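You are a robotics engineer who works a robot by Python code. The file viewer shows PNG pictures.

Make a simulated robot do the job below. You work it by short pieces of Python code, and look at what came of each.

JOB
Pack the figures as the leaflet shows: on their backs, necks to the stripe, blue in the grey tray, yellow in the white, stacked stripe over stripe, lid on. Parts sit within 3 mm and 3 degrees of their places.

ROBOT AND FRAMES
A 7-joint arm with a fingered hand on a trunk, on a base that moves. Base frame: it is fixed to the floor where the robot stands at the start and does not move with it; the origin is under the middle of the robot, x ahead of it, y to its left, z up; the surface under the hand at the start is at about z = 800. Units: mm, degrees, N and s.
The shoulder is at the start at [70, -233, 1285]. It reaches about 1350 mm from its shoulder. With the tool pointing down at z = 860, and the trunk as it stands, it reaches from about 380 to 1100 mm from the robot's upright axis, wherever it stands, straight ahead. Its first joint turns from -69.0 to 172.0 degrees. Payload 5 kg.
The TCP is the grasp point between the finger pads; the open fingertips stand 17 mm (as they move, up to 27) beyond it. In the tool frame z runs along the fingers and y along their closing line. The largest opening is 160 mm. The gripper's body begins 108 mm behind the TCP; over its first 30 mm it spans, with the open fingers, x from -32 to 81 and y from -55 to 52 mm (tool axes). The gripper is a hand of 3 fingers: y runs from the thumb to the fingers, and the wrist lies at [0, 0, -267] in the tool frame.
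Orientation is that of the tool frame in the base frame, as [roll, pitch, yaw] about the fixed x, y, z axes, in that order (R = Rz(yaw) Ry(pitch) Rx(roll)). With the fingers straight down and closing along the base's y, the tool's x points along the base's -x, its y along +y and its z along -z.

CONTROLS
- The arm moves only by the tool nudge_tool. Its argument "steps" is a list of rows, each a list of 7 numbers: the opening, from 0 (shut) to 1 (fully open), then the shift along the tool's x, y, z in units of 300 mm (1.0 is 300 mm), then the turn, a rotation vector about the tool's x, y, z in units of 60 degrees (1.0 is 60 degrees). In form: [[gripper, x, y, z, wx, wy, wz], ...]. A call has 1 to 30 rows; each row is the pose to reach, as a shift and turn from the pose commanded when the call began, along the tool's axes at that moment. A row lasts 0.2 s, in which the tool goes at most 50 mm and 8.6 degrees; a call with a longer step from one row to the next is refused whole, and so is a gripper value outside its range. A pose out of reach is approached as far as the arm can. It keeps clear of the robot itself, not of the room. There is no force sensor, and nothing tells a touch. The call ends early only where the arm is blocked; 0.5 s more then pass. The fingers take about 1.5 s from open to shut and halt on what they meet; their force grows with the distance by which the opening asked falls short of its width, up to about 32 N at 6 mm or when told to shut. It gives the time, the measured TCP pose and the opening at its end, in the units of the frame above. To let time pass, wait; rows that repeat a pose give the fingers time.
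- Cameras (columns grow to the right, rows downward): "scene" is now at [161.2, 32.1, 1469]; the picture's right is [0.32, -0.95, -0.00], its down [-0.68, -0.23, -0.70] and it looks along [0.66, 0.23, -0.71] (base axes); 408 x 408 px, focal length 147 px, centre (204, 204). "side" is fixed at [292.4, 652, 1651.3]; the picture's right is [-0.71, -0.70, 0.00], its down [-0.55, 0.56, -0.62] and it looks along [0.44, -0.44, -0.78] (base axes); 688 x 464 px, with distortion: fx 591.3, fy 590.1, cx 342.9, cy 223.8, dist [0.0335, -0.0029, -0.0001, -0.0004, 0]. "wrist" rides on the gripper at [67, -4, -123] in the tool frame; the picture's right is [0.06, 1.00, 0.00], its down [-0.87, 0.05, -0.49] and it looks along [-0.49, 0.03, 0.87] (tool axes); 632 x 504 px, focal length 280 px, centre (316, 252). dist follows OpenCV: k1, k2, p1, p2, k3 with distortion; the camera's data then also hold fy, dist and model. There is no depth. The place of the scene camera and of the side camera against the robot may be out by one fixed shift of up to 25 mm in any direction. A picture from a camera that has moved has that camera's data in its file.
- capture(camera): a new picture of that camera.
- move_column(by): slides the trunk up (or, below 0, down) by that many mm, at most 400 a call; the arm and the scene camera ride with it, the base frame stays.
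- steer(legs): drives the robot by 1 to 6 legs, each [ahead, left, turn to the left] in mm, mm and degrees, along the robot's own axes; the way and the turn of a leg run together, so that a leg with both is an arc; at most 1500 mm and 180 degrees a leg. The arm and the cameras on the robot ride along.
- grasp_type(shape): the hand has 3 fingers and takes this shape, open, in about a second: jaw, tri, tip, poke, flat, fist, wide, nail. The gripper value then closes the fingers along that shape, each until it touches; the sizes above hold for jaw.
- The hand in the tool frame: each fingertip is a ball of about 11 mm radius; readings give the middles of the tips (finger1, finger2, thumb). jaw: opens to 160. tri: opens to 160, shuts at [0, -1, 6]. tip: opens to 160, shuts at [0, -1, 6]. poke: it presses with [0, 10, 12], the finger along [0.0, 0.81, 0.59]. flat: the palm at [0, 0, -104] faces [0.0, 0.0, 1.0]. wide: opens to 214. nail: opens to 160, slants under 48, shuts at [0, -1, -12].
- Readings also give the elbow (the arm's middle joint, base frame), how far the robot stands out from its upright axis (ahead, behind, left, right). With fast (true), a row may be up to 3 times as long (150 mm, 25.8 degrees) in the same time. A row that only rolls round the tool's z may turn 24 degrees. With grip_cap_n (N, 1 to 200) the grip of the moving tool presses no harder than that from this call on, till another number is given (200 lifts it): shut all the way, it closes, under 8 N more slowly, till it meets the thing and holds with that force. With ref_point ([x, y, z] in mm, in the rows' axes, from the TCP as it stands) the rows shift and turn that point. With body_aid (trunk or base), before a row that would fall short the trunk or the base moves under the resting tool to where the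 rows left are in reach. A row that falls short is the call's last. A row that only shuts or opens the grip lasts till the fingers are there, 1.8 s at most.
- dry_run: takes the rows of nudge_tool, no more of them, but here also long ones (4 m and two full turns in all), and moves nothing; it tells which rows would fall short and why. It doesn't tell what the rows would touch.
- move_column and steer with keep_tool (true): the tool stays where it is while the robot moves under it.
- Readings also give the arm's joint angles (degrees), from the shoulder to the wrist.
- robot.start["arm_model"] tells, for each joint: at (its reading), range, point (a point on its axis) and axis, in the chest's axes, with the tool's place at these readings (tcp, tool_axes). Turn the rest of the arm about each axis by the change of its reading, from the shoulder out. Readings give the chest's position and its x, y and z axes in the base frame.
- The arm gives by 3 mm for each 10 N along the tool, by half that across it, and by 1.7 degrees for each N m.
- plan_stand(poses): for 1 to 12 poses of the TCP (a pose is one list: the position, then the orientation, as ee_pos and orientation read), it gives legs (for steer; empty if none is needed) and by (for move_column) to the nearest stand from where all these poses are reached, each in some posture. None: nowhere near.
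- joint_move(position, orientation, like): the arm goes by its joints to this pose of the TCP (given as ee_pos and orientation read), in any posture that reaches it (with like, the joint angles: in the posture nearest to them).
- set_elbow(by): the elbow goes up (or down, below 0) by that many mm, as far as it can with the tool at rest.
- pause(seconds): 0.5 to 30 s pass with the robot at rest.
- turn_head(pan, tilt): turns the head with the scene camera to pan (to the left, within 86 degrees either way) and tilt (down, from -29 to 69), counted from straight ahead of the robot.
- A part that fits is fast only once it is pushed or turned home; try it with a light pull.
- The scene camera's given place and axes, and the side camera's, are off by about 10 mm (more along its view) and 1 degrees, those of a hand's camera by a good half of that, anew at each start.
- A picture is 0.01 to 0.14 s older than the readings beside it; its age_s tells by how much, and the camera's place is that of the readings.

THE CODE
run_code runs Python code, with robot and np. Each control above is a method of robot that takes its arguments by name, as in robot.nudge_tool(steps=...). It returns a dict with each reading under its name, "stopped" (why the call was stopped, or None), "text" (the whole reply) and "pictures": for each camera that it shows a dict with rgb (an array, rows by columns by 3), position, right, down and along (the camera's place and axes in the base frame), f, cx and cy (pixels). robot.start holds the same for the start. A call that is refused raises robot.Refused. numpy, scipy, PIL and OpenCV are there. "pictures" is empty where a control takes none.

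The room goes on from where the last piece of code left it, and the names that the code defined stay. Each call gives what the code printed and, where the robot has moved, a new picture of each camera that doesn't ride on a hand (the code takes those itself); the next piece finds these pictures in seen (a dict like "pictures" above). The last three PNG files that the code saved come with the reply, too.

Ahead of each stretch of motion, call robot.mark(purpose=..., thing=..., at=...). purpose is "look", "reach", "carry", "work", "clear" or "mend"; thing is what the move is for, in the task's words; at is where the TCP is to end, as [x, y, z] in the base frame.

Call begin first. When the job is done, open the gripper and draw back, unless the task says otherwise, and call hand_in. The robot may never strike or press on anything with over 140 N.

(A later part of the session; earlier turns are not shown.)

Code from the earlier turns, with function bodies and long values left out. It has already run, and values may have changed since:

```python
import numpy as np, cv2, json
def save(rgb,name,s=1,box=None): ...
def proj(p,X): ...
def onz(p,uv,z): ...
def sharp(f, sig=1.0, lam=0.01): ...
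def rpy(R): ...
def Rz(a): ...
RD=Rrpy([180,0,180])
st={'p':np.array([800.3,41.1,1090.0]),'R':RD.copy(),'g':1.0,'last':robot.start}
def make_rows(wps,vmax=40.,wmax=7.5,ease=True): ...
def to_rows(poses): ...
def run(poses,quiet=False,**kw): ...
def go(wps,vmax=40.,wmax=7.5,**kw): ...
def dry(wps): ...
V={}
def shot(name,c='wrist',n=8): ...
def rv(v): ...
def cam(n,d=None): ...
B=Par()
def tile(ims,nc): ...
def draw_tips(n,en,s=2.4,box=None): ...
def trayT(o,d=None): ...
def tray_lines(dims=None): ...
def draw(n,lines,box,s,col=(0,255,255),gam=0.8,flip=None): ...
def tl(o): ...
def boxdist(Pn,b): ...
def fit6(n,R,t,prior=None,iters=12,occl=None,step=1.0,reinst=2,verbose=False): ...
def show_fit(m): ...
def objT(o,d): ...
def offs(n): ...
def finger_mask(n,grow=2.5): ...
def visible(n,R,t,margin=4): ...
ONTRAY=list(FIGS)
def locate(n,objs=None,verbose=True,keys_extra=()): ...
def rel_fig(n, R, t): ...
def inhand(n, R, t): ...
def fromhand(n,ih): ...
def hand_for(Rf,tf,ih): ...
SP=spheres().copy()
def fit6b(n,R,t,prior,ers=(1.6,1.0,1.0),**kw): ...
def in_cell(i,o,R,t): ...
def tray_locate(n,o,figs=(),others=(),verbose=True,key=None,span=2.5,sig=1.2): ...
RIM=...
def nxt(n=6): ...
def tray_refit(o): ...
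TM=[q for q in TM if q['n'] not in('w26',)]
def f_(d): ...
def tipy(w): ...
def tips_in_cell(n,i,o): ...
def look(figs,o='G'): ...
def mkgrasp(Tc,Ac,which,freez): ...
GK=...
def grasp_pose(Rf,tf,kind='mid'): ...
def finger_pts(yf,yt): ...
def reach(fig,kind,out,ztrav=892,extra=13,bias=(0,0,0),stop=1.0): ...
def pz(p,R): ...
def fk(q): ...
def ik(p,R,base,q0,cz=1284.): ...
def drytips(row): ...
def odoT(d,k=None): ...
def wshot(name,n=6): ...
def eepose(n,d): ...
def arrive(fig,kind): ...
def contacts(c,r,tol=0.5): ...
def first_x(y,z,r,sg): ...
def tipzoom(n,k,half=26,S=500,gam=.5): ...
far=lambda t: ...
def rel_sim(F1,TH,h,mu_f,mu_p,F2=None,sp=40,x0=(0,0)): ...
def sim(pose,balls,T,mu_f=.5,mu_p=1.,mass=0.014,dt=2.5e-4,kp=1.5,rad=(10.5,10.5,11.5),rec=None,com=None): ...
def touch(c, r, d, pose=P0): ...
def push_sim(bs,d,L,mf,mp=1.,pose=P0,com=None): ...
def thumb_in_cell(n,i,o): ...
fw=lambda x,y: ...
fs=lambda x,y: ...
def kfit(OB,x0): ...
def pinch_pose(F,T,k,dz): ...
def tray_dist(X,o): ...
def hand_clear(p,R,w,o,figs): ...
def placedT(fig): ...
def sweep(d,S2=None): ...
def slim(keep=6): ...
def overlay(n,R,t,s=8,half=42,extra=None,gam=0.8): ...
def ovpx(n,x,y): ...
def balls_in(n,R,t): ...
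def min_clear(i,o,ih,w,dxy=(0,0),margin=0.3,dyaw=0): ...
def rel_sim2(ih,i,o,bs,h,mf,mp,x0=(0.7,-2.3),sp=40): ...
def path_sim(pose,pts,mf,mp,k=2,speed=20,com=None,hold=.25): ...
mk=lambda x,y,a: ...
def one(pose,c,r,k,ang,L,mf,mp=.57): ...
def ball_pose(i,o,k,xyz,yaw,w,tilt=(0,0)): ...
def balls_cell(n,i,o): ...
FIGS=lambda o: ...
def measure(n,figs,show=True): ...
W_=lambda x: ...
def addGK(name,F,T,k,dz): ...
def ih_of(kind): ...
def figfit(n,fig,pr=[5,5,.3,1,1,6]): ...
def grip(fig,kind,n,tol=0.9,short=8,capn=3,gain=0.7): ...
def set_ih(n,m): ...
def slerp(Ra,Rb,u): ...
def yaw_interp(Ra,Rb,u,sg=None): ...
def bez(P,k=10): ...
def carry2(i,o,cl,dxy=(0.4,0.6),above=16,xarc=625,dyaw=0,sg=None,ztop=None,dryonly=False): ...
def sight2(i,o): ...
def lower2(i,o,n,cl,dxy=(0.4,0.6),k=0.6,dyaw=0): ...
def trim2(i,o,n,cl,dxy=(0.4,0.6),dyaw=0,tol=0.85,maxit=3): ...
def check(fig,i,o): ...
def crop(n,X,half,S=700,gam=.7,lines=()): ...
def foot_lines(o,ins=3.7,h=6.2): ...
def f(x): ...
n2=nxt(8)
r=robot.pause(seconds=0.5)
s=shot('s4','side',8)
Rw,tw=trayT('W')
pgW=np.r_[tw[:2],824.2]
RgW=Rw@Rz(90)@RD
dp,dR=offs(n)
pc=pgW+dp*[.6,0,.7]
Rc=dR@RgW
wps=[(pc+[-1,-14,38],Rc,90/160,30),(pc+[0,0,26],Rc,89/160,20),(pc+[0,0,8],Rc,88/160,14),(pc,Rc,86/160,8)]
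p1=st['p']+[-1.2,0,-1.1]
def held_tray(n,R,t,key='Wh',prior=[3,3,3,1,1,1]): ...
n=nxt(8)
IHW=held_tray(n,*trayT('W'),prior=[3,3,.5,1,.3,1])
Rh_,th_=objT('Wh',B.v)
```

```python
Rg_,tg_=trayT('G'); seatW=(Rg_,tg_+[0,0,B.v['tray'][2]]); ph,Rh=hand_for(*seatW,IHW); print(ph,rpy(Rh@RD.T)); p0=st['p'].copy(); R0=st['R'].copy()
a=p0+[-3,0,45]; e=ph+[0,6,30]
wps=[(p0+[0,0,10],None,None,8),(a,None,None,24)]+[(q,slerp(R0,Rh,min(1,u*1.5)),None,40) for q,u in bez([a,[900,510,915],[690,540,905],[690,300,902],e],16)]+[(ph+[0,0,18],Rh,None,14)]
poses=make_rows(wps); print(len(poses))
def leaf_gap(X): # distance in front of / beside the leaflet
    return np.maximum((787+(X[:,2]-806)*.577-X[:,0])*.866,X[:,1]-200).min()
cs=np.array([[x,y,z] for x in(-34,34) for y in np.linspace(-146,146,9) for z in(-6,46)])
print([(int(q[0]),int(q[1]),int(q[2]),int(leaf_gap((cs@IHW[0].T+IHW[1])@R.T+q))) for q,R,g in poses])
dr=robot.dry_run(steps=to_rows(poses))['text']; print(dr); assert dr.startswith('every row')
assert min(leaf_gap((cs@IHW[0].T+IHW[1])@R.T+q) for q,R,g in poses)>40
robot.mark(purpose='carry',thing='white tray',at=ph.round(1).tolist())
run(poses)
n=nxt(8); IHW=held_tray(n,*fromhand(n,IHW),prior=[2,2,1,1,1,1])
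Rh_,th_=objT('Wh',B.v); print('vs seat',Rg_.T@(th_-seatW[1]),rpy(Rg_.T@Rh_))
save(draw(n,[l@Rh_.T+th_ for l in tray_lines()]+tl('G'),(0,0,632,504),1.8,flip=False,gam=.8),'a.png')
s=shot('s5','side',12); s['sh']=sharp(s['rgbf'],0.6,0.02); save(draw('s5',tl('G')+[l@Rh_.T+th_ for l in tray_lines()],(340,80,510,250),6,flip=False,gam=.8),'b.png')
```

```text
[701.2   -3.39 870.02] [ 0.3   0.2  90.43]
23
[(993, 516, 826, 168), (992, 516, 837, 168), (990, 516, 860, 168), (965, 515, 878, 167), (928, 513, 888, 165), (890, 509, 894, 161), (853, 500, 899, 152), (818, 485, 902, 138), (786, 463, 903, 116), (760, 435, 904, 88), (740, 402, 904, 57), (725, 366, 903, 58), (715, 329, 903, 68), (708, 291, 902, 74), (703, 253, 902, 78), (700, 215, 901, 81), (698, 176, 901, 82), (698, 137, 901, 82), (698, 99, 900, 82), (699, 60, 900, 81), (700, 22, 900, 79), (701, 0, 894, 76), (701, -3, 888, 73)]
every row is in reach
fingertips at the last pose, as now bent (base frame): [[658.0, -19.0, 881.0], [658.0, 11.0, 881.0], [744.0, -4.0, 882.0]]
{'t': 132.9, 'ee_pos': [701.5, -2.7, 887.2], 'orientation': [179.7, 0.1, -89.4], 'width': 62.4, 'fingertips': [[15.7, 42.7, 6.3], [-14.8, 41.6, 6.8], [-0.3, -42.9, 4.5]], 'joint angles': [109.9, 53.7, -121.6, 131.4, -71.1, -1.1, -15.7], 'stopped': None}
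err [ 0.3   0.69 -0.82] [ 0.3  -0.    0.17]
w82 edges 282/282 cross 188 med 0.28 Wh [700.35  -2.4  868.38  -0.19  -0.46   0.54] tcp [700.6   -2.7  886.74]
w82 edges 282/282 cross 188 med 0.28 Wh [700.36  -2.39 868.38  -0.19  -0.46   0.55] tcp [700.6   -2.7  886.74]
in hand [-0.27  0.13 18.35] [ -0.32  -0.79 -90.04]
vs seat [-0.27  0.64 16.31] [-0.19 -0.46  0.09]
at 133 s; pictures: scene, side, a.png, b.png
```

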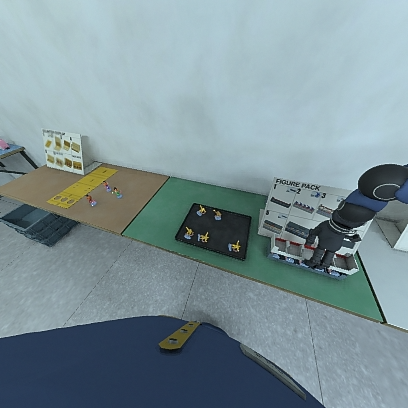

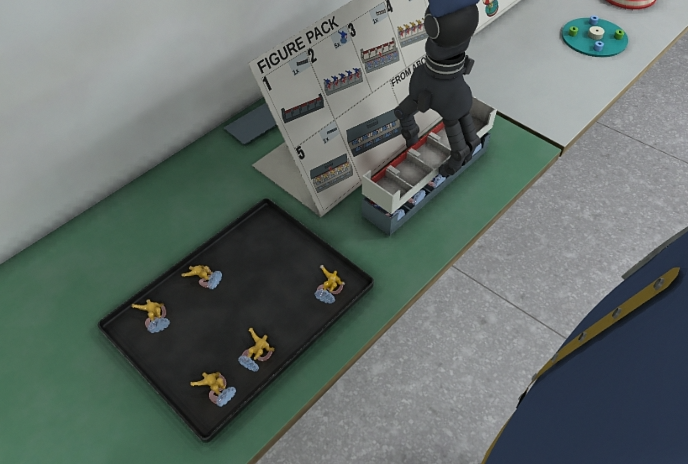

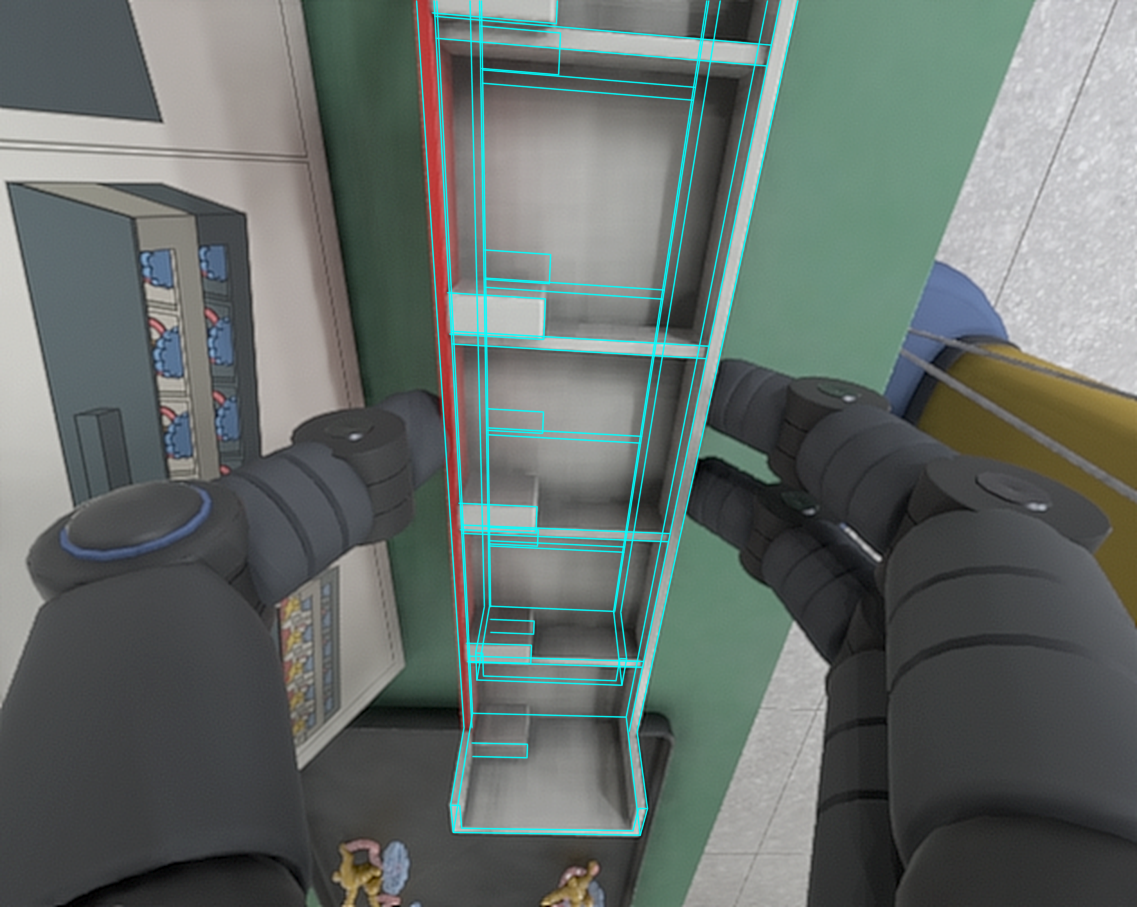

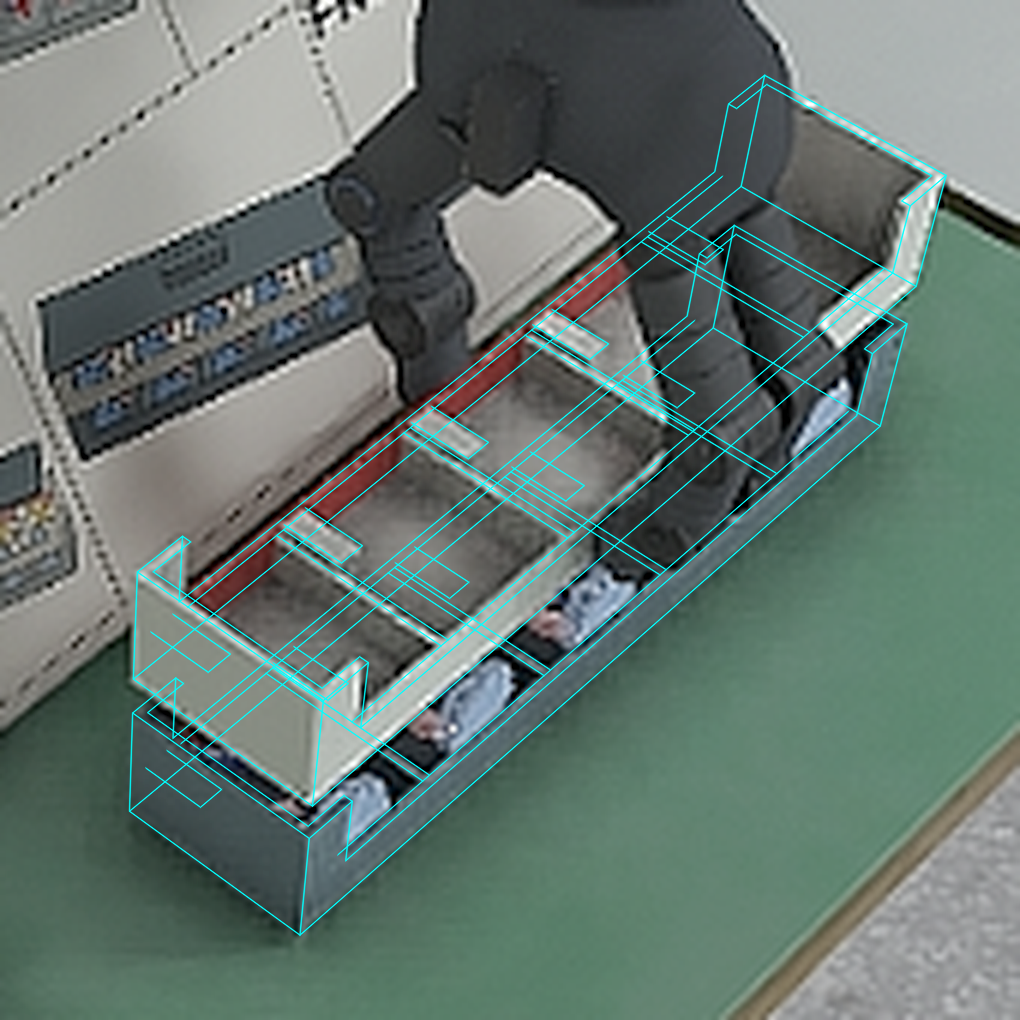

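```python
def seat_err(n,ih,seat):
    R,t=fromhand(n,ih); return seat[0].T@(t-seat[1]),rpy(seat[0].T@R)
Rc=rv([0.1,0.4,-0.06])@st['R']; p0=st['p'].copy()
run([(p0+[.3,-.3,-4],Rc,st['g']),(p0+[.3,-.4,-8.6],Rc,st['g'])])
n=nxt(6); IHW=held_tray(n,*fromhand(n,IHW),prior=[2,2,1,1,1,1]); print(seat_err(n,IHW,seatW))
```

```text
{'t': 133.8, 'ee_pos': [701.7, -2.4, 877.9], 'orientation': [179.1, -0.1, -89.3], 'width': 62.4, 'fingertips': [[15.7, 42.7, 6.3], [-14.8, 41.6, 6.8], [-0.3, -42.9, 4.5]], 'joint angles': [109.0, 53.5, -121.8, 130.8, -70.9, -1.3, -16.1], 'stopped': None}
err [ 0.2   1.39 -1.52] [-0.    0.2   0.33]
w83 edges 282/282 cross 188 med 0.29 Wh [700.1   -2.88 859.68  -0.43   0.05   0.64] tcp [700.52  -3.11 878.03]
w83 edges 282/282 cross 188 med 0.29 Wh [700.1   -2.88 859.68  -0.43   0.05   0.64] tcp [700.52  -3.11 878.03]
in hand [-0.27  0.12 18.36] [ -0.32  -0.87 -90.04]
(array([-0.53,  0.16,  7.6 ]), array([-0.43,  0.05,  0.19]))
at 134 s; pictures: scene, side
```

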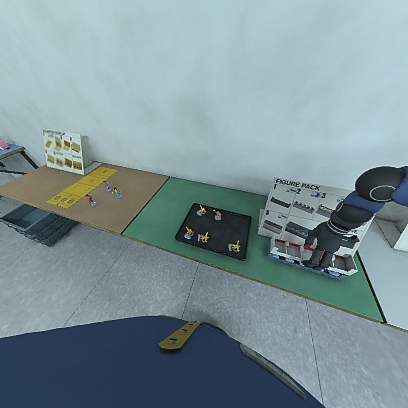

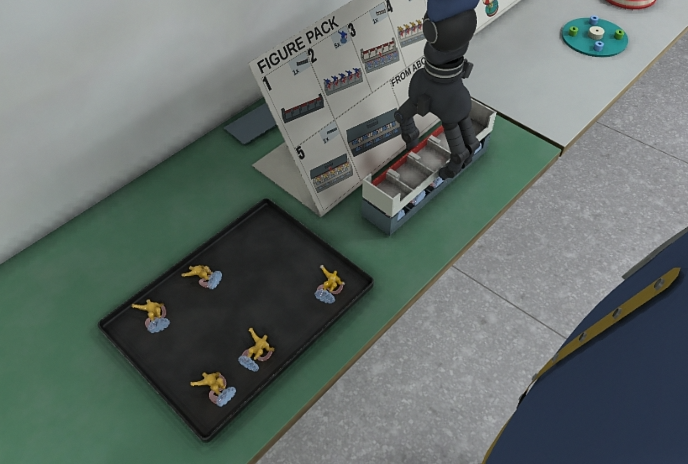

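```python
Rc=rv([0.3,0,-0.12])@st['R']; p0=st['p'].copy()
run([(p0+[.3,0,-2.5],Rc,st['g']),(p0+[.4,0,-5],Rc,st['g']),(p0+[.4,0,-7.4],Rc,st['g'])])
n=nxt(6); IHW=held_tray(n,*fromhand(n,IHW),prior=[2,2,2,1,1,1]); print(seat_err(n,IHW,seatW))
Rh_,th_=objT('Wh',B.v); s=shot('s6','side',12); s['sh']=sharp(s['rgbf'],0.6,0.02)
save(np.hstack([crop('s6',tg_+[0,140,45],60,gam=.7),crop('s6',tg_+[-20,-130,45],60,gam=.7)]),'b.png')
```

```text
{'t': 134.6, 'ee_pos': [702.2, -3.6, 871.8], 'orientation': [179.4, 0.0, -89.7], 'width': 62.4, 'fingertips': [[14.6, 42.9, 7.5], [-14.5, 43.0, 6.3], [-0.3, -42.9, 4.5]], 'joint angles': [108.3, 53.6, -121.9, 130.6, -70.4, -2.2, -16.1], 'stopped': None}
err [ 0.3   0.19 -0.22] [-0.2  -0.1   0.05]
w84 edges 281/282 cross 187 med 0.28 Wh [701.31  -3.54 853.15  -0.35  -0.27   0.25] tcp [701.68  -3.8  871.54]
w84 edges 281/282 cross 187 med 0.28 Wh [701.31  -3.54 853.15  -0.35  -0.28   0.25] tcp [701.68  -3.8  871.54]
in hand [-0.26  0.17 18.39] [ -0.37  -0.89 -90.03]
(array([ 0.67, -0.51,  1.08]), array([-0.35, -0.28, -0.2 ]))
at 135 s; pictures: scene, side, b.png
```

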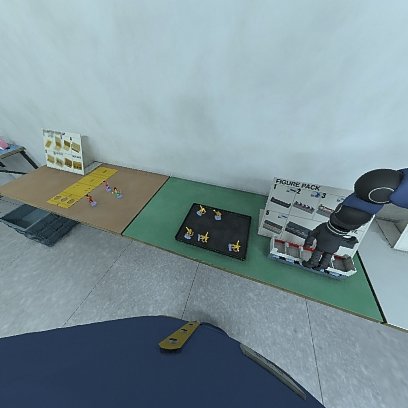

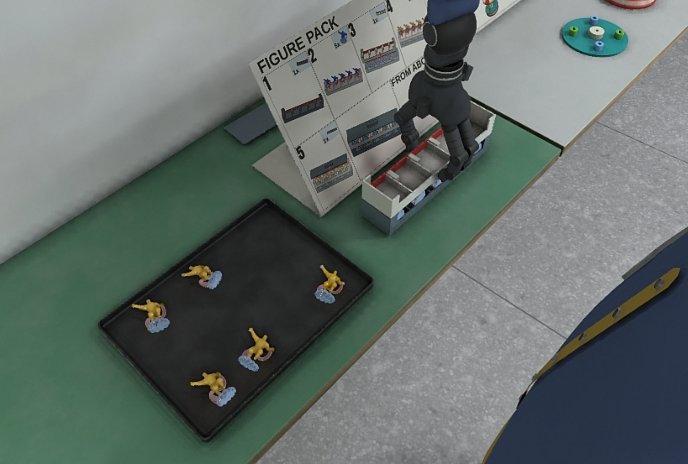

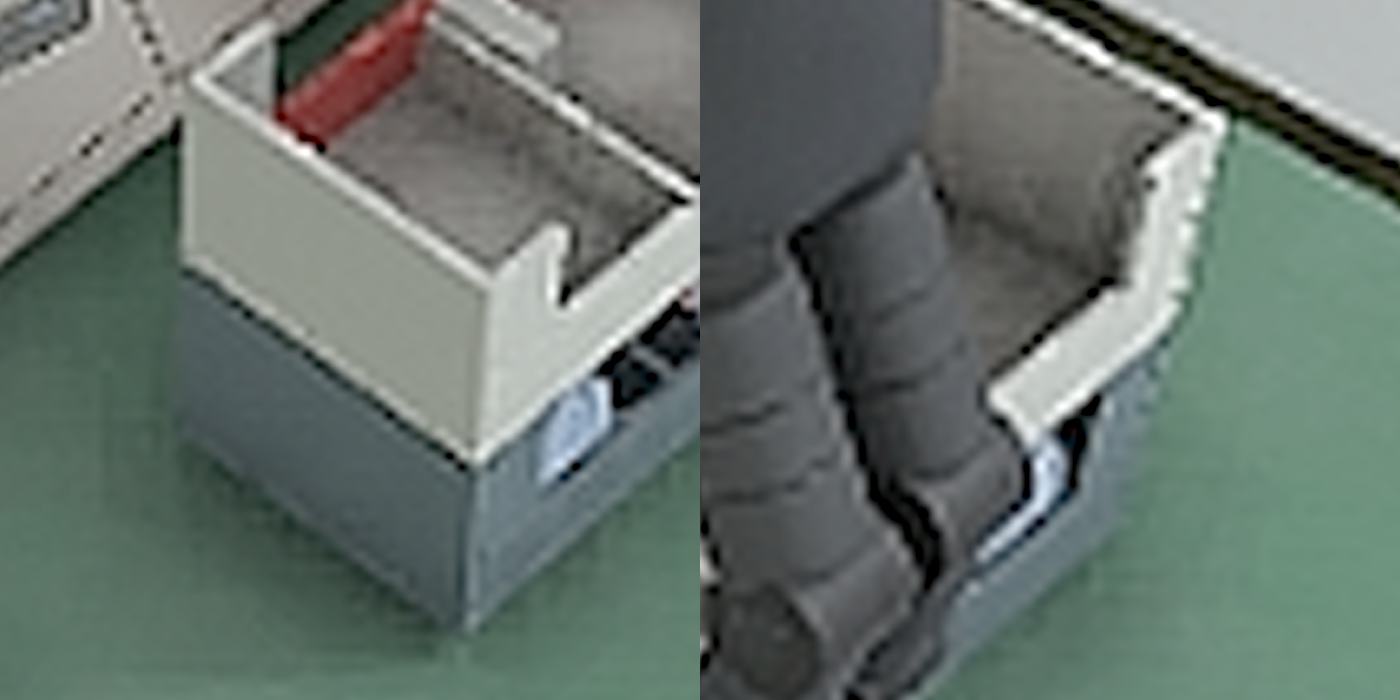

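```python
robot.mark(purpose='work',thing='white tray',at=(st['p']+[0,0,-2]).round(1).tolist())
run([(st['p']+[-.3,.2,-2.2],rv([0.2,0,0.05])@st['R'],st['g'])])
n=nxt(6); IHW=held_tray(n,*fromhand(n,IHW),prior=[2,2,2,1,1,1]); print(seat_err(n,IHW,seatW))
```

```text
{'t': 135.1, 'ee_pos': [701.2, -2.5, 872.0], 'orientation': [179.3, 0.7, -89.7], 'width': 62.4, 'fingertips': [[14.9, 42.3, 6.4], [-14.5, 43.0, 6.3], [-0.3, -42.9, 4.5]], 'joint angles': [108.1, 54.0, -121.8, 130.5, -70.1, -2.0, -16.5], 'stopped': None}
err [-0.4   1.09  2.18] [ 0.3  0.  -0. ]
w85 edges 282/282 cross 188 med 0.27 Wh [700.77  -2.45 853.04   0.22  -0.33   0.32] tcp [701.17  -2.9  871.23]
w85 edges 282/282 cross 188 med 0.27 Wh [700.77  -2.45 853.04   0.22  -0.33   0.32] tcp [701.17  -2.9  871.23]
in hand [-0.24  0.16 18.2 ] [ -0.45  -1.08 -89.98]
(array([0.14, 0.58, 0.96]), array([ 0.22, -0.33, -0.13]))
at 135 s; pictures: scene, side
```

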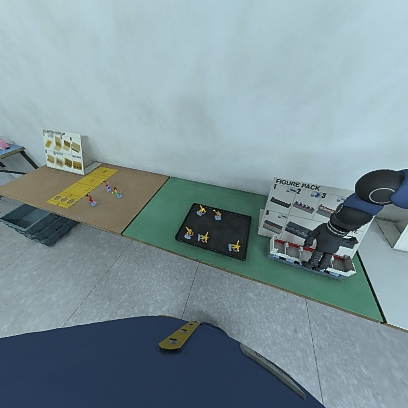

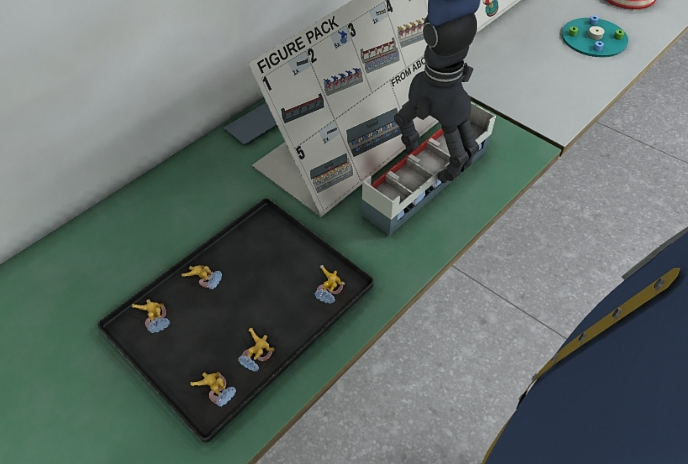

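```python
robot.mark(purpose='clear',thing='white tray',at=(st['p']+[0,0,50]).round(1).tolist())
p1=st['p']+[0.2,0,2.2]
run([(p1,st['R'].copy(),st['g']),(p1,st['R'].copy(),80/160)])
B.add('W_1',B.v['W'].copy())
for q in TM:
    if q['obj']=='W': q['obj']='W_1'
B.v['W']=np.array([700.7,-2.8,852.6,0.4]); B.pr['W']=(B.v['W'].copy(),np.array([5,5,2,2.]))
n=nxt(8); tray_locate(n,'W',key='W',sig=2); TM.append(tray_locate(n,'W')); tray_refit('W')
print(held_tray(n,*trayT('W'),prior=[2,2,2,1,1,1]))
s=shot('s7','side',16); s['sh']=sharp(s['rgbf'],0.6,0.02)
save(np.hstack([crop('s7',tg_+[0,140,45],60,gam=.7,lines=tl('G')+tl('W')),crop('s7',tg_+[-20,-130,45],60,gam=.7,lines=tl('G')+tl('W'))]),'b.png')
```

```text
{'t': 136.3, 'ee_pos': [701.0, -4.3, 871.0], 'orientation': [179.2, 0.8, -89.7], 'width': 79.4, 'fingertips': [[15.0, 49.5, 6.5], [-14.7, 50.1, 7.9], [0.3, -51.9, 5.1]], 'joint angles': [108.3, 54.1, -121.8, 130.4, -70.2, -1.7, -16.7], 'stopped': None}
err [-0.8  -0.71 -1.02] [ 0.4  0.1 -0. ]
w86 edges 297/298 cross 187 med 0.23 W [700.72  -3.09 852.6    0.28] tcp [701.02  -3.63 872.32]
w86 edges 296/298 cross 187 med 0.23 e_w86 [ 0.01  0.01  0.03 -0.04  0.01  0.  ] tcp [701.02  -3.63 872.35]
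W [700.71  -3.09 852.57   0.27] [0.5  0.5  0.5  0.09]
w86 edges 297/298 cross 187 med 0.24 Wh [700.76  -3.08 852.53   0.06  -0.32   0.25] tcp [701.02  -3.63 872.32]
w86 edges 297/298 cross 187 med 0.24 Wh [700.76  -3.08 852.53   0.06  -0.32   0.25] tcp [701.02  -3.63 872.32]
in hand [-0.32 -0.03 19.8 ] [ -0.63  -1.16 -89.99]
(array([[-0.  , -1.  , -0.01],
       [-1.  , -0.  ,  0.02],
       [-0.02,  0.01, -1.  ]]), array([-0.32, -0.03, 19.8 ]))
at 136 s; pictures: scene, side, b.png
```

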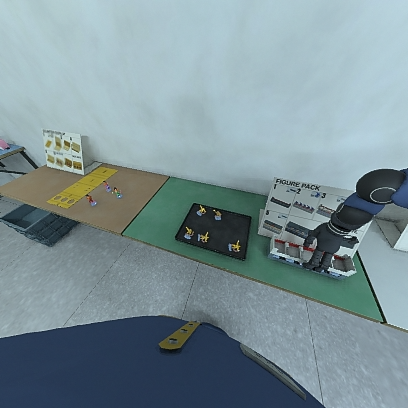

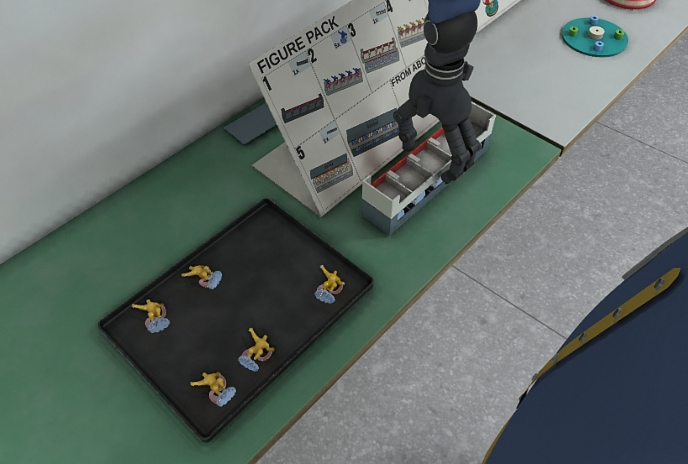

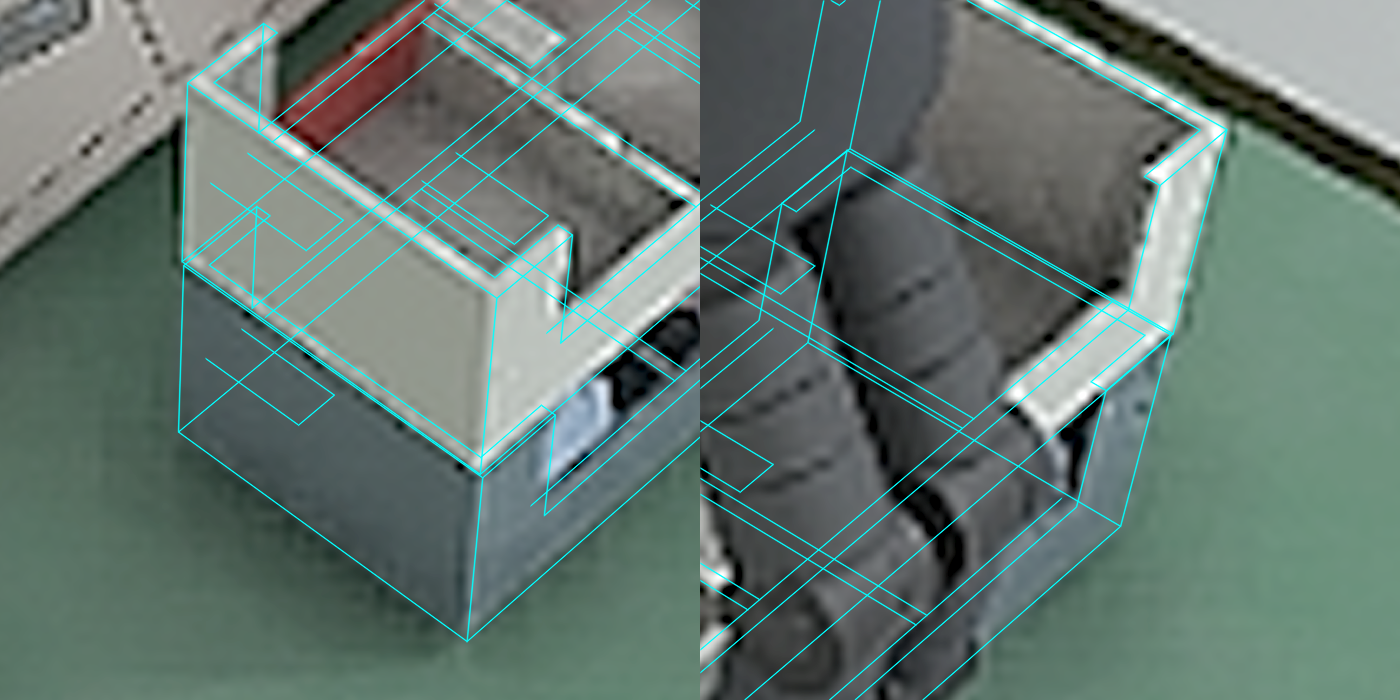

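```python
slim()
def pick_clear2(fig,kind,gt,gf):
    Rf,tf=objT(fig,B.v); pg,Rg=grasp_pose(Rf,tf,kind); w=GK[kind][2]+gt+gf; p=pg+Rg[:,1]*(gf-gt)/2; fp=finger_pts(*tipy(w)); X=fp[:,:3]@Rg.T+p
    d=boxdist(X,RIM)-fp[:,3]; o={}
    for f in ONTRAY:
        if f!=fig:
            R,t=objT(f,B.v); o[f]=min((np.linalg.norm((X+[0,0,dz])[:,None]-(SP[:,:3]@R.T+t)[None],axis=-1)-fp[:,3:4]-SP[:,3]).min() for dz in(0,10,20))
    k=min(o,key=o.get) if o else None
    return [float(d[fp[:,4]==j].min().round(1)) for j in range(3)],k,round(float(o[k]),1) if o else None
for fig in ONTRAY:
    for kind in('axL','axR'): print(fig,kind,[pick_clear2(fig,kind,gt,gf) for gt,gf in((5,5),(2,6),(0,6),(6,2))])
save(tile([overlay('s7',*objT(f,B.v),s=7,half=45) for f in ONTRAY],5),'a.png')
save(np.hstack([crop('w69',[883,340,812],40,gam=.5,lines=[np.array([[x,280,z],[x,420,z]]) for x,z in((879,816.5),(887,816.5))]),crop('w79',[883,400,812],40,gam=.5,lines=[np.array([[x,330,z],[x,470,z]]) for x,z in((879,816.5),(887,816.5))])]),'b.png')
```

```text
Y1 axL [([0.2, 0.4, 41.9], 'Y2', 18.4), ([-0.7, 0.5, 42.6], 'Y2', 18.7), ([-0.6, 0.5, 43.1], 'Y2', 18.7), ([3.2, -0.0, 41.6], 'Y2', 17.5)]
Y1 axR [([0.4, -1.1, 43.9], 'Y2', 49.3), ([0.5, -1.1, 43.4], 'Y2', 48.1), ([0.5, -1.2, 43.1], 'Y2', 47.4), ([-0.0, 1.9, 44.1], 'Y2', 48.5)]
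Y2 axL [([-2.1, 21.2, 42.3], 'Y1', 12.8), ([-2.0, 20.9, 41.0], 'Y1', 11.9), ([-2.0, 20.9, 40.1], 'Y1', 11.9), ([-2.5, 22.2, 42.8], 'Y1', 14.8)]
Y2 axR [([23.3, 51.0, 40.4], 'Y1', 12.8), ([23.3, 51.0, 40.2], 'Y1', 12.0), ([23.3, 51.0, 40.1], 'Y1', 12.1), ([23.5, 51.2, 40.5], 'Y1', 15.2)]
Y3 axL [([-2.1, 20.2, -0.1], 'Y2', 84.5), ([-2.0, 19.8, 2.1], 'Y2', 83.8), ([-2.0, 19.8, 3.6], 'Y2', 83.7), ([-2.5, 21.5, -0.9], 'Y2', 85.8)]
Y3 axR [([21.7, 49.2, -0.8], 'Y2', 69.3), ([21.5, 49.1, 1.7], 'Y2', 68.2), ([21.5, 49.1, 3.5], 'Y2', 68.0), ([22.3, 49.7, -1.7], 'Y2', 71.6)]
Y4 axL [([71.9, 43.4, -0.3], 'Y5', 51.6), ([71.8, 43.3, 2.3], 'Y5', 50.8), ([71.8, 43.3, 4.1], 'Y5', 50.3), ([72.1, 43.5, -1.2], 'Y5', 51.9)]
Y4 axR [([40.6, 15.4, 0.2], 'Y5', 49.5), ([40.2, 15.1, 2.6], 'Y5', 49.6), ([40.1, 15.1, 4.2], 'Y5', 49.7), ([41.7, 16.4, -0.6], 'Y5', 49.5)]
Y5 axL [([66.2, 79.9, -2.7], 'Y4', 60.2), ([67.1, 80.8, -0.2], 'Y4', 60.4), ([67.1, 80.8, 1.3], 'Y4', 60.6), ([63.5, 77.3, -3.5], 'Y4', 60.2)]
Y5 axR [([80.7, 82.7, -3.1], 'Y4', 60.4), ([81.7, 83.7, -0.4], 'Y4', 60.6), ([81.7, 83.7, 1.3], 'Y4', 60.6), ([77.7, 79.7, -4.1], 'Y4', 59.6)]
at 136 s; pictures: a.png, b.png
```

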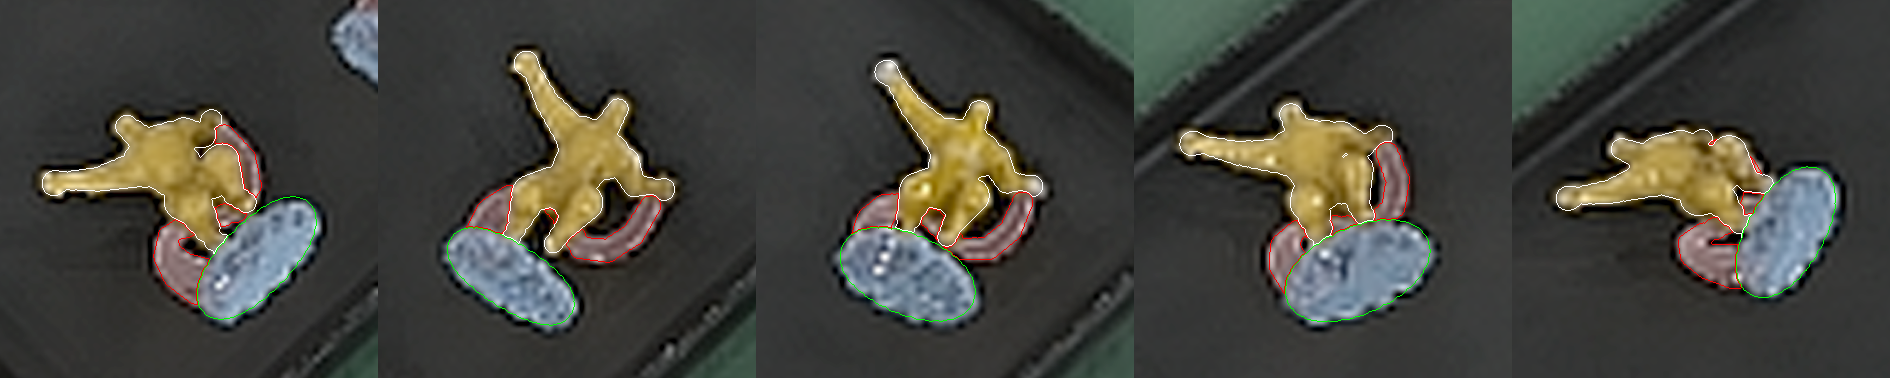

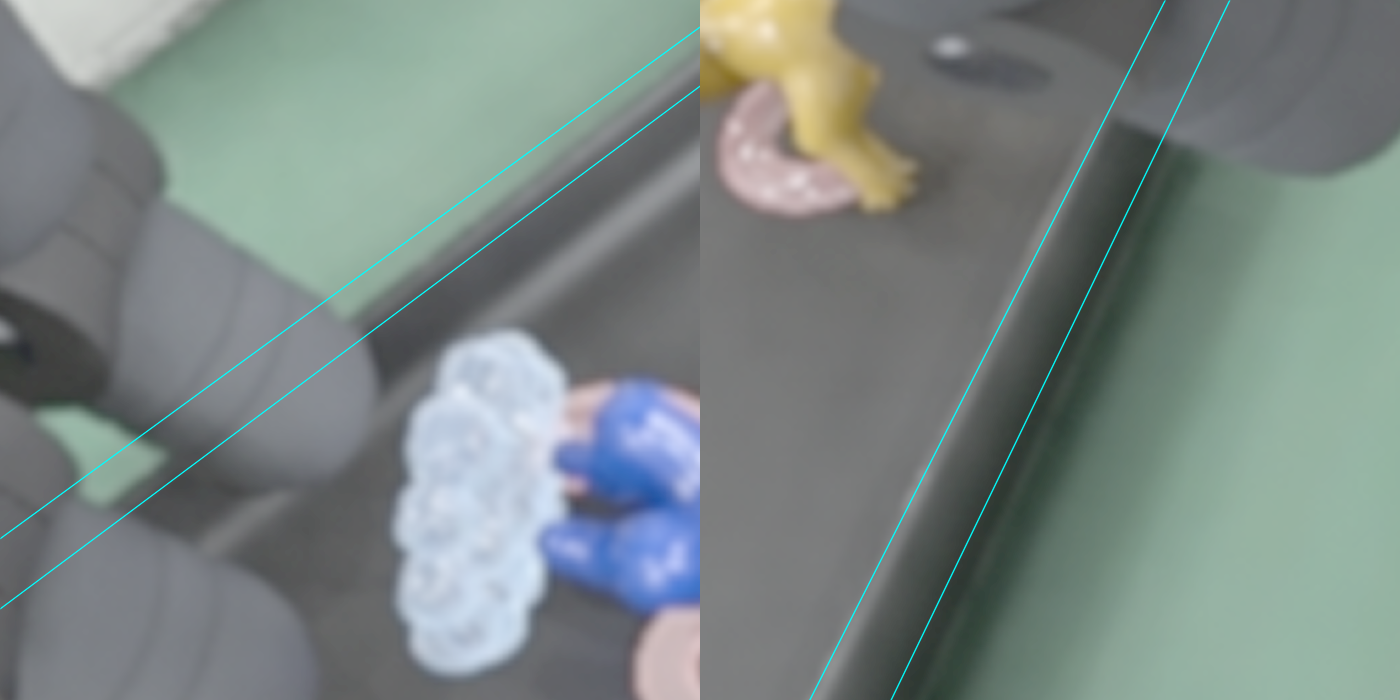

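```python
addGK('axR',[-38.5,1.3,11.5],[36.7,0.3,1.2],0,-2.0)
def reach2(fig,kind,out,gt=5,gf=5,ztrav=932,stop=0.5,sg=None,via=None):
    pg,Rg=grasp_pose(*objT(fig,B.v),kind); g=(GK[kind][2]+gt+gf+.5)/160; pe=pg+Rg[:,1]*(gf-gt)/2; p0=st['p'].copy(); R0=st['R'].copy(); g0=st['g']
    wps=[(p0+w[:3],None,None,w[3]) for w in np.array(out,float)]; a=wps[-1][0]; e=pe+[0,0,34]
    P=[a,np.r_[a[:2],ztrav+8]*.75+np.r_[e[:2],ztrav+8]*.25,np.r_[e[:2],ztrav+8]*.85+np.r_[a[:2],ztrav+8]*.15,e] if via is None else [a]+via+[e]
    wps+=[(q,yaw_interp(R0,Rg,min(1,u*1.08),sg),g0+(g-g0)*u,46) for q,u in bez(P,14)]
    if stop<12: wps+=[(pe+[0,0,13],Rg,g,20)]
    wps+=[(pe+[0,0,stop],Rg,g,10)]
    poses=make_rows(wps,45,8.2); Rt,tt=trayT('W'); worst=99
    for q,R,gg in poses[len(out)+2:]:
        fp=finger_pts(*tipy(gg*160)); worst=min(worst,(tray_dist(fp[:,:3]@R.T+q,'W')-fp[:,3]).min())
    dr=robot.dry_run(steps=to_rows([poses[int(j)] for j in np.linspace(0,len(poses)-1,min(30,len(poses)))]))['text']; print(len(poses),'tray gap %.1f'%worst,dr.split('\n')[0]); assert dr.startswith('every row'),dr; assert worst>6
    robot.mark(purpose='reach',thing='yellow figure',at=pg.round(1).tolist())
    run(poses); n=nxt(); ms=locate(n,verbose=False) if any(visible(n,*objT(f,B.v))>.85 for f in ONTRAY) else []
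    m=figfit(n,fig); print(n,[q['obj'] for q in ms],B.v['e_'+n],show_fit(m),B.v[fig]); print('TCP in fig',rel_fig(n,*objT(fig,B.v)),'want',GK[kind][:2],balls_in(n,*objT(fig,B.v)))
    save(draw_tips(n,n,3,(150,110,510,360)),'a.png'); return n
n=reach2('Y2','axR',[(0,0,14,12),(0,6,56,30)])
```

```text
axR ([1.04, 8.41, 11.25], np.float64(167.96), np.float64(52.3), (np.float64(-1.99), np.float64(9.03)))
18 tray gap 13.7 every row is in reach
{'t': 140.4, 'ee_pos': [669.7, 454.7, 833.1], 'orientation': [171.6, -4.0, -174.8], 'width': 62.2, 'fingertips': [[15.4, 41.6, 5.9], [-14.6, 41.9, 5.9], [-0.1, -42.6, 4.7]], 'joint angles': [94.3, 9.1, -107.5, 115.1, -64.1, -1.0, 100.4], 'stopped': None}
err [1.02 0.08 1.73] [-0.04  0.18  0.26]
w87 ['Y2', 'Y4', 'Y5'] [-0.07 -0.03 -0.89 -0.04 -0.01 -0.06] t [660.28 453.16 819.48] rpy [  0.5    0.91 -72.64] sd [0.11 0.07 0.31 0.4  0.37 0.21] rel 0.032 [660.33 453.2  -73.3 ]
TCP in fig (array([ 1.24,  9.27, 12.62]), array([ 8.35,  3.98, 78.37])) want ([1.04, 8.41, 11.25], np.float64(167.96)) [[-43.1, 3.1, 13.6], [-37.0, 32.4, 11.5], [41.7, 0.2, 1.9]]
at 140 s; pictures: scene, side, a.png
```

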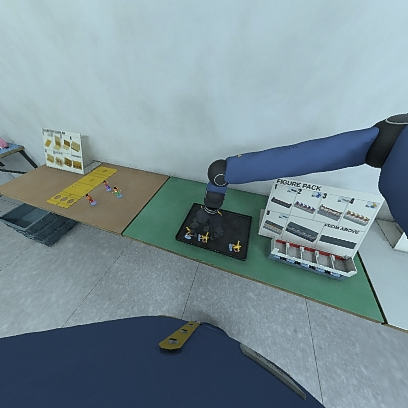

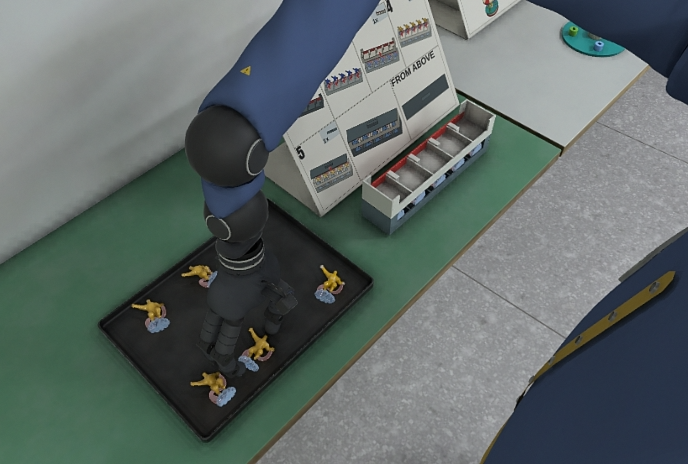

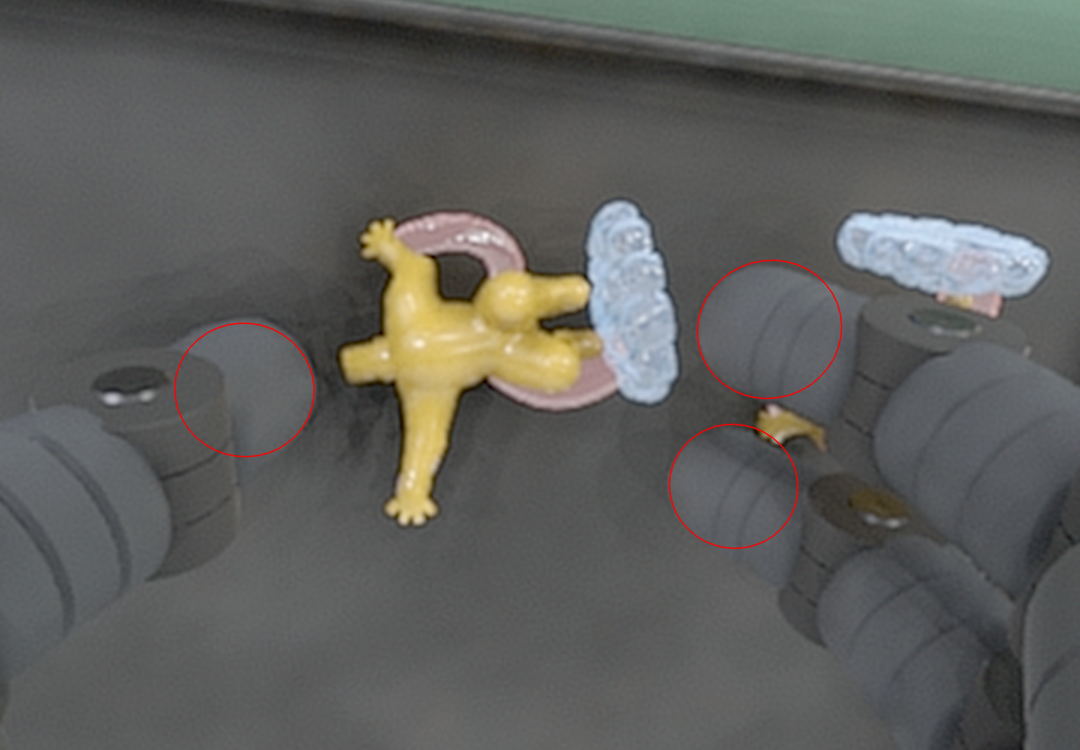

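```python
n,m=grip('Y2','axR',n)
```

```text
w87 err in fig [0.17 0.98 1.37] yaw 0.06 fig [-0.1  -0.08  0.  ] [  0.5    0.91 -72.64] rel 0.032
w88 err in fig [ 0.47 -0.38  0.42] yaw -0.01 fig [-0.07 -0.09  0.  ] [  0.69   1.03 -72.51] rel 0.033
{'t': 141.9, 'ee_pos': [667.4, 453.5, 830.9], 'orientation': [171.7, -3.9, -174.9], 'width': 49.9, 'fingertips': [[15.4, 36.0, 5.6], [-14.8, 33.9, 6.0], [-0.2, -36.3, 4.0]], 'joint angles': [94.2, 9.1, -107.6, 115.3, -64.1, -1.2, 100.5], 'stopped': None}
err [-0.6  -1.04  0.49] [-0.14  0.07  0.21]
w89 t [660.49 452.42 819.54] rpy [  1.07   3.48 -71.77] sd [0.11 0.07 0.31 0.39 0.37 0.22] rel 0.033 TCP in fig (array([ 0.46,  8.14, 11.58]), array([ 4.68,  4.15, 76.65])) [[-38.0, 1.7, 9.4], [-31.1, 30.8, 7.2], [35.3, -0.7, 4.0]]
at 142 s; pictures: scene, side, a.png
```

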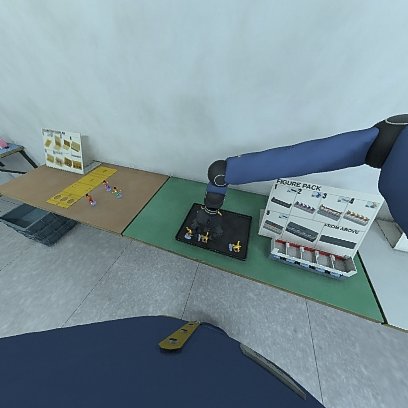

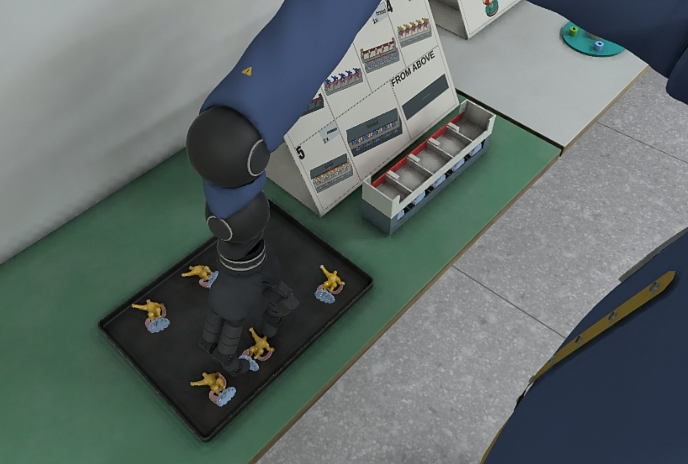

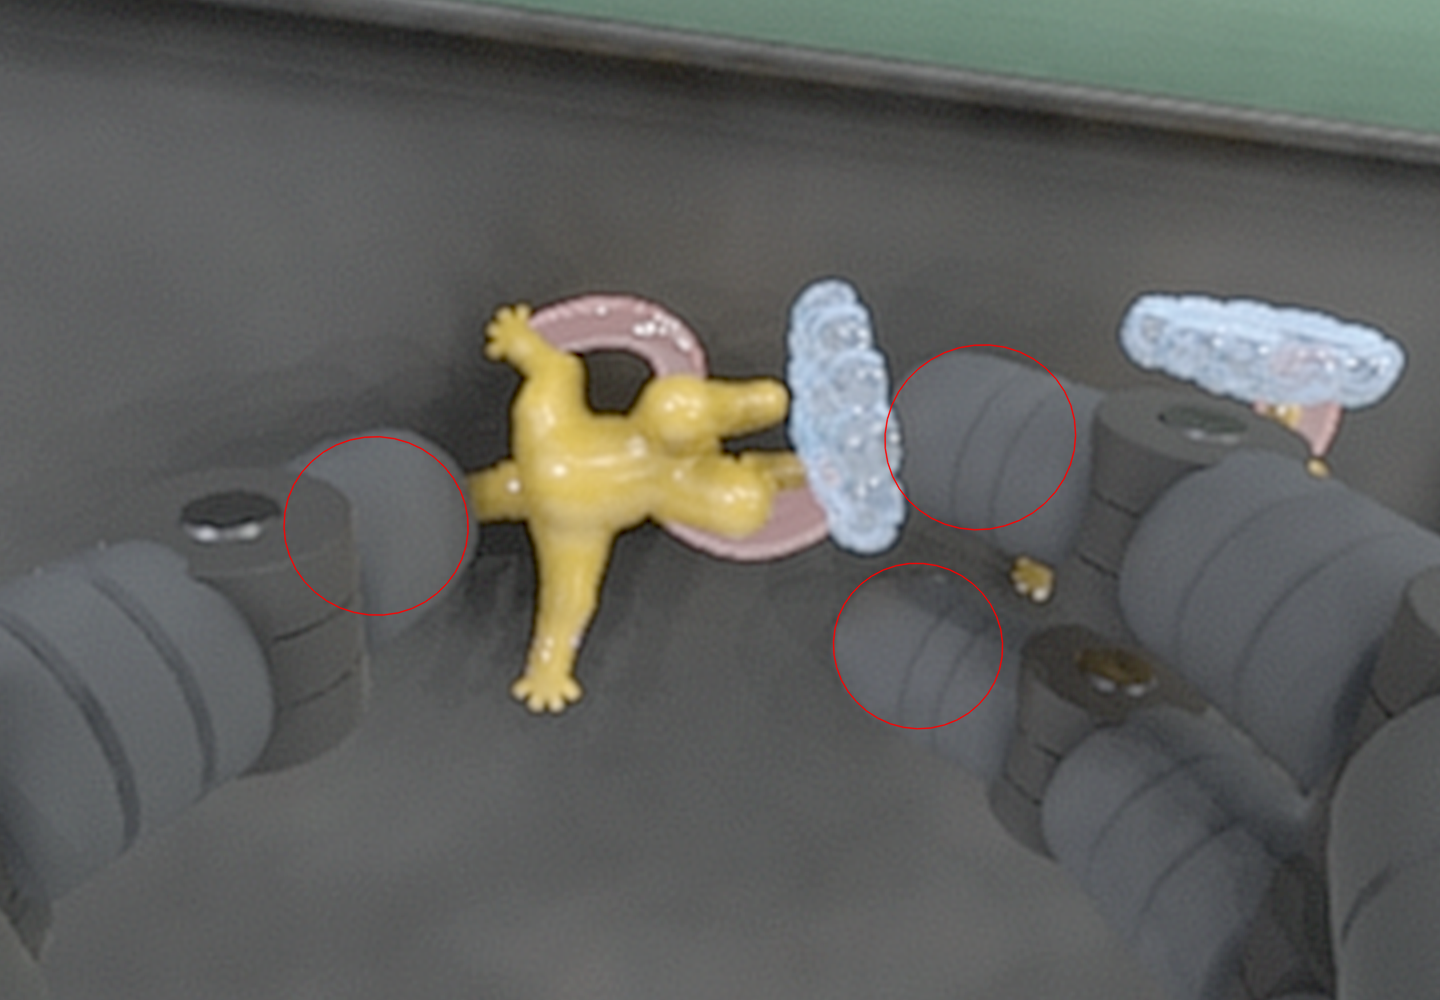

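```python
def flowpic(a,b,X,half=36,S=900):
    uv=proj(cam(a),X)[0]; sc=cam(a)['f']/((X-cam(a)['position'])@cam(a)['along']); h=half*sc; u=np.linspace(-h,h,S); U,W=np.meshgrid(uv[0]-u,uv[1]-u)
    A,Bb=[cv2.remap(V[k]['sh'],(U-.5).astype(np.float32),(W-.5).astype(np.float32),cv2.INTER_CUBIC) for k in(a,b)]
    ga,gb=[(255*(cv2.cvtColor(x,cv2.COLOR_RGB2GRAY)/255.)**.7).astype(np.uint8) for x in(A,Bb)]
    return np.dstack([ga,gb,gb])
save(np.hstack([flowpic('w88','w89',objT('Y2',B.v)[1],S=750),flowpic('w70','w71',objT('B5',B.v)[1],S=750)]),'a.png')
for pr in([5,5,.3,3,3,8],[5,5,2,3,6,8]):
    m=fit6b(n,m['R'],m['t'],pr,ers=(1.0,1.0,1.0),figs=[objT(f,B.v) for f in ONTRAY if f!='Y2']); print(show_fit(m))
print(show_fit(fit6(n,m['R'],m['t'],prior=[10,10,.4,3,3,10],occl=finger_mask(n,0))),show_fit(fit6('w88',*objT('Y2',B.v),prior=[10,10,.4,3,3,10],occl=finger_mask('w88',0))))
```

```text
Traceback (most recent call last):
  File "code156", line 6, in <module>
    save(np.hstack([flowpic('w88','w89',objT('Y2',B.v)[1],S=750),flowpic('w70','w71',objT('B5',B.v)[1],S=750)]),'a.png')
                                                                 ~~~~~~~^^^^^^^^^^^^^^^^^^^^^^^^^^^^^^^^^^^^^
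  File "code156", line 3, in flowpic
    A,Bb=[cv2.remap(V[k]['sh'],(U-.5).astype(np.float32),(W-.5).astype(np.float32),cv2.INTER_CUBIC) for k in(a,b)]
                    ~~~~^^^^^^
KeyError: 'sh'
at 142 s; pictures: none, as the robot has not moved
```

```python
for k in('w70','w71'): V[k]['sh']=sharp(V[k]['rgb'].astype(np.float32),0.9,0.006)
save(np.hstack([flowpic('w88','w89',objT('Y2',B.v)[1],S=750),flowpic('w70','w71',objT('B5',B.v)[1],S=750)]),'a.png')
for pr in([5,5,.3,3,3,8],[5,5,2,3,6,8]):
    m=fit6b(n,m['R'],m['t'],pr,ers=(1.0,1.0,1.0),figs=[objT(f,B.v) for f in ONTRAY if f!='Y2']); print(show_fit(m))
print(show_fit(fit6(n,m['R'],m['t'],prior=[10,10,.4,3,3,10],occl=finger_mask(n,0))),show_fit(fit6('w88',*objT('Y2',B.v),prior=[10,10,.4,3,3,10],occl=finger_mask('w88',0))))
```

```text
t [660.51 452.46 819.49] rpy [  1.11   3.49 -71.78] sd [0.11 0.07 0.31 0.39 0.37 0.21] rel 0.032
t [660.54 452.45 819.4 ] rpy [  1.2    3.73 -71.67] sd [0.11 0.07 0.31 0.39 0.37 0.21] rel 0.034
t [660.5  452.49 819.64] rpy [  1.1    3.22 -72.07] sd [0.09 0.06 0.24 0.34 0.35 0.19] rel 0.034 t [660.33 453.15 819.68] rpy [  0.47   1.19 -72.51] sd [0.08 0.06 0.22 0.34 0.35 0.19] rel 0.026
at 142 s; pictures: a.png
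```

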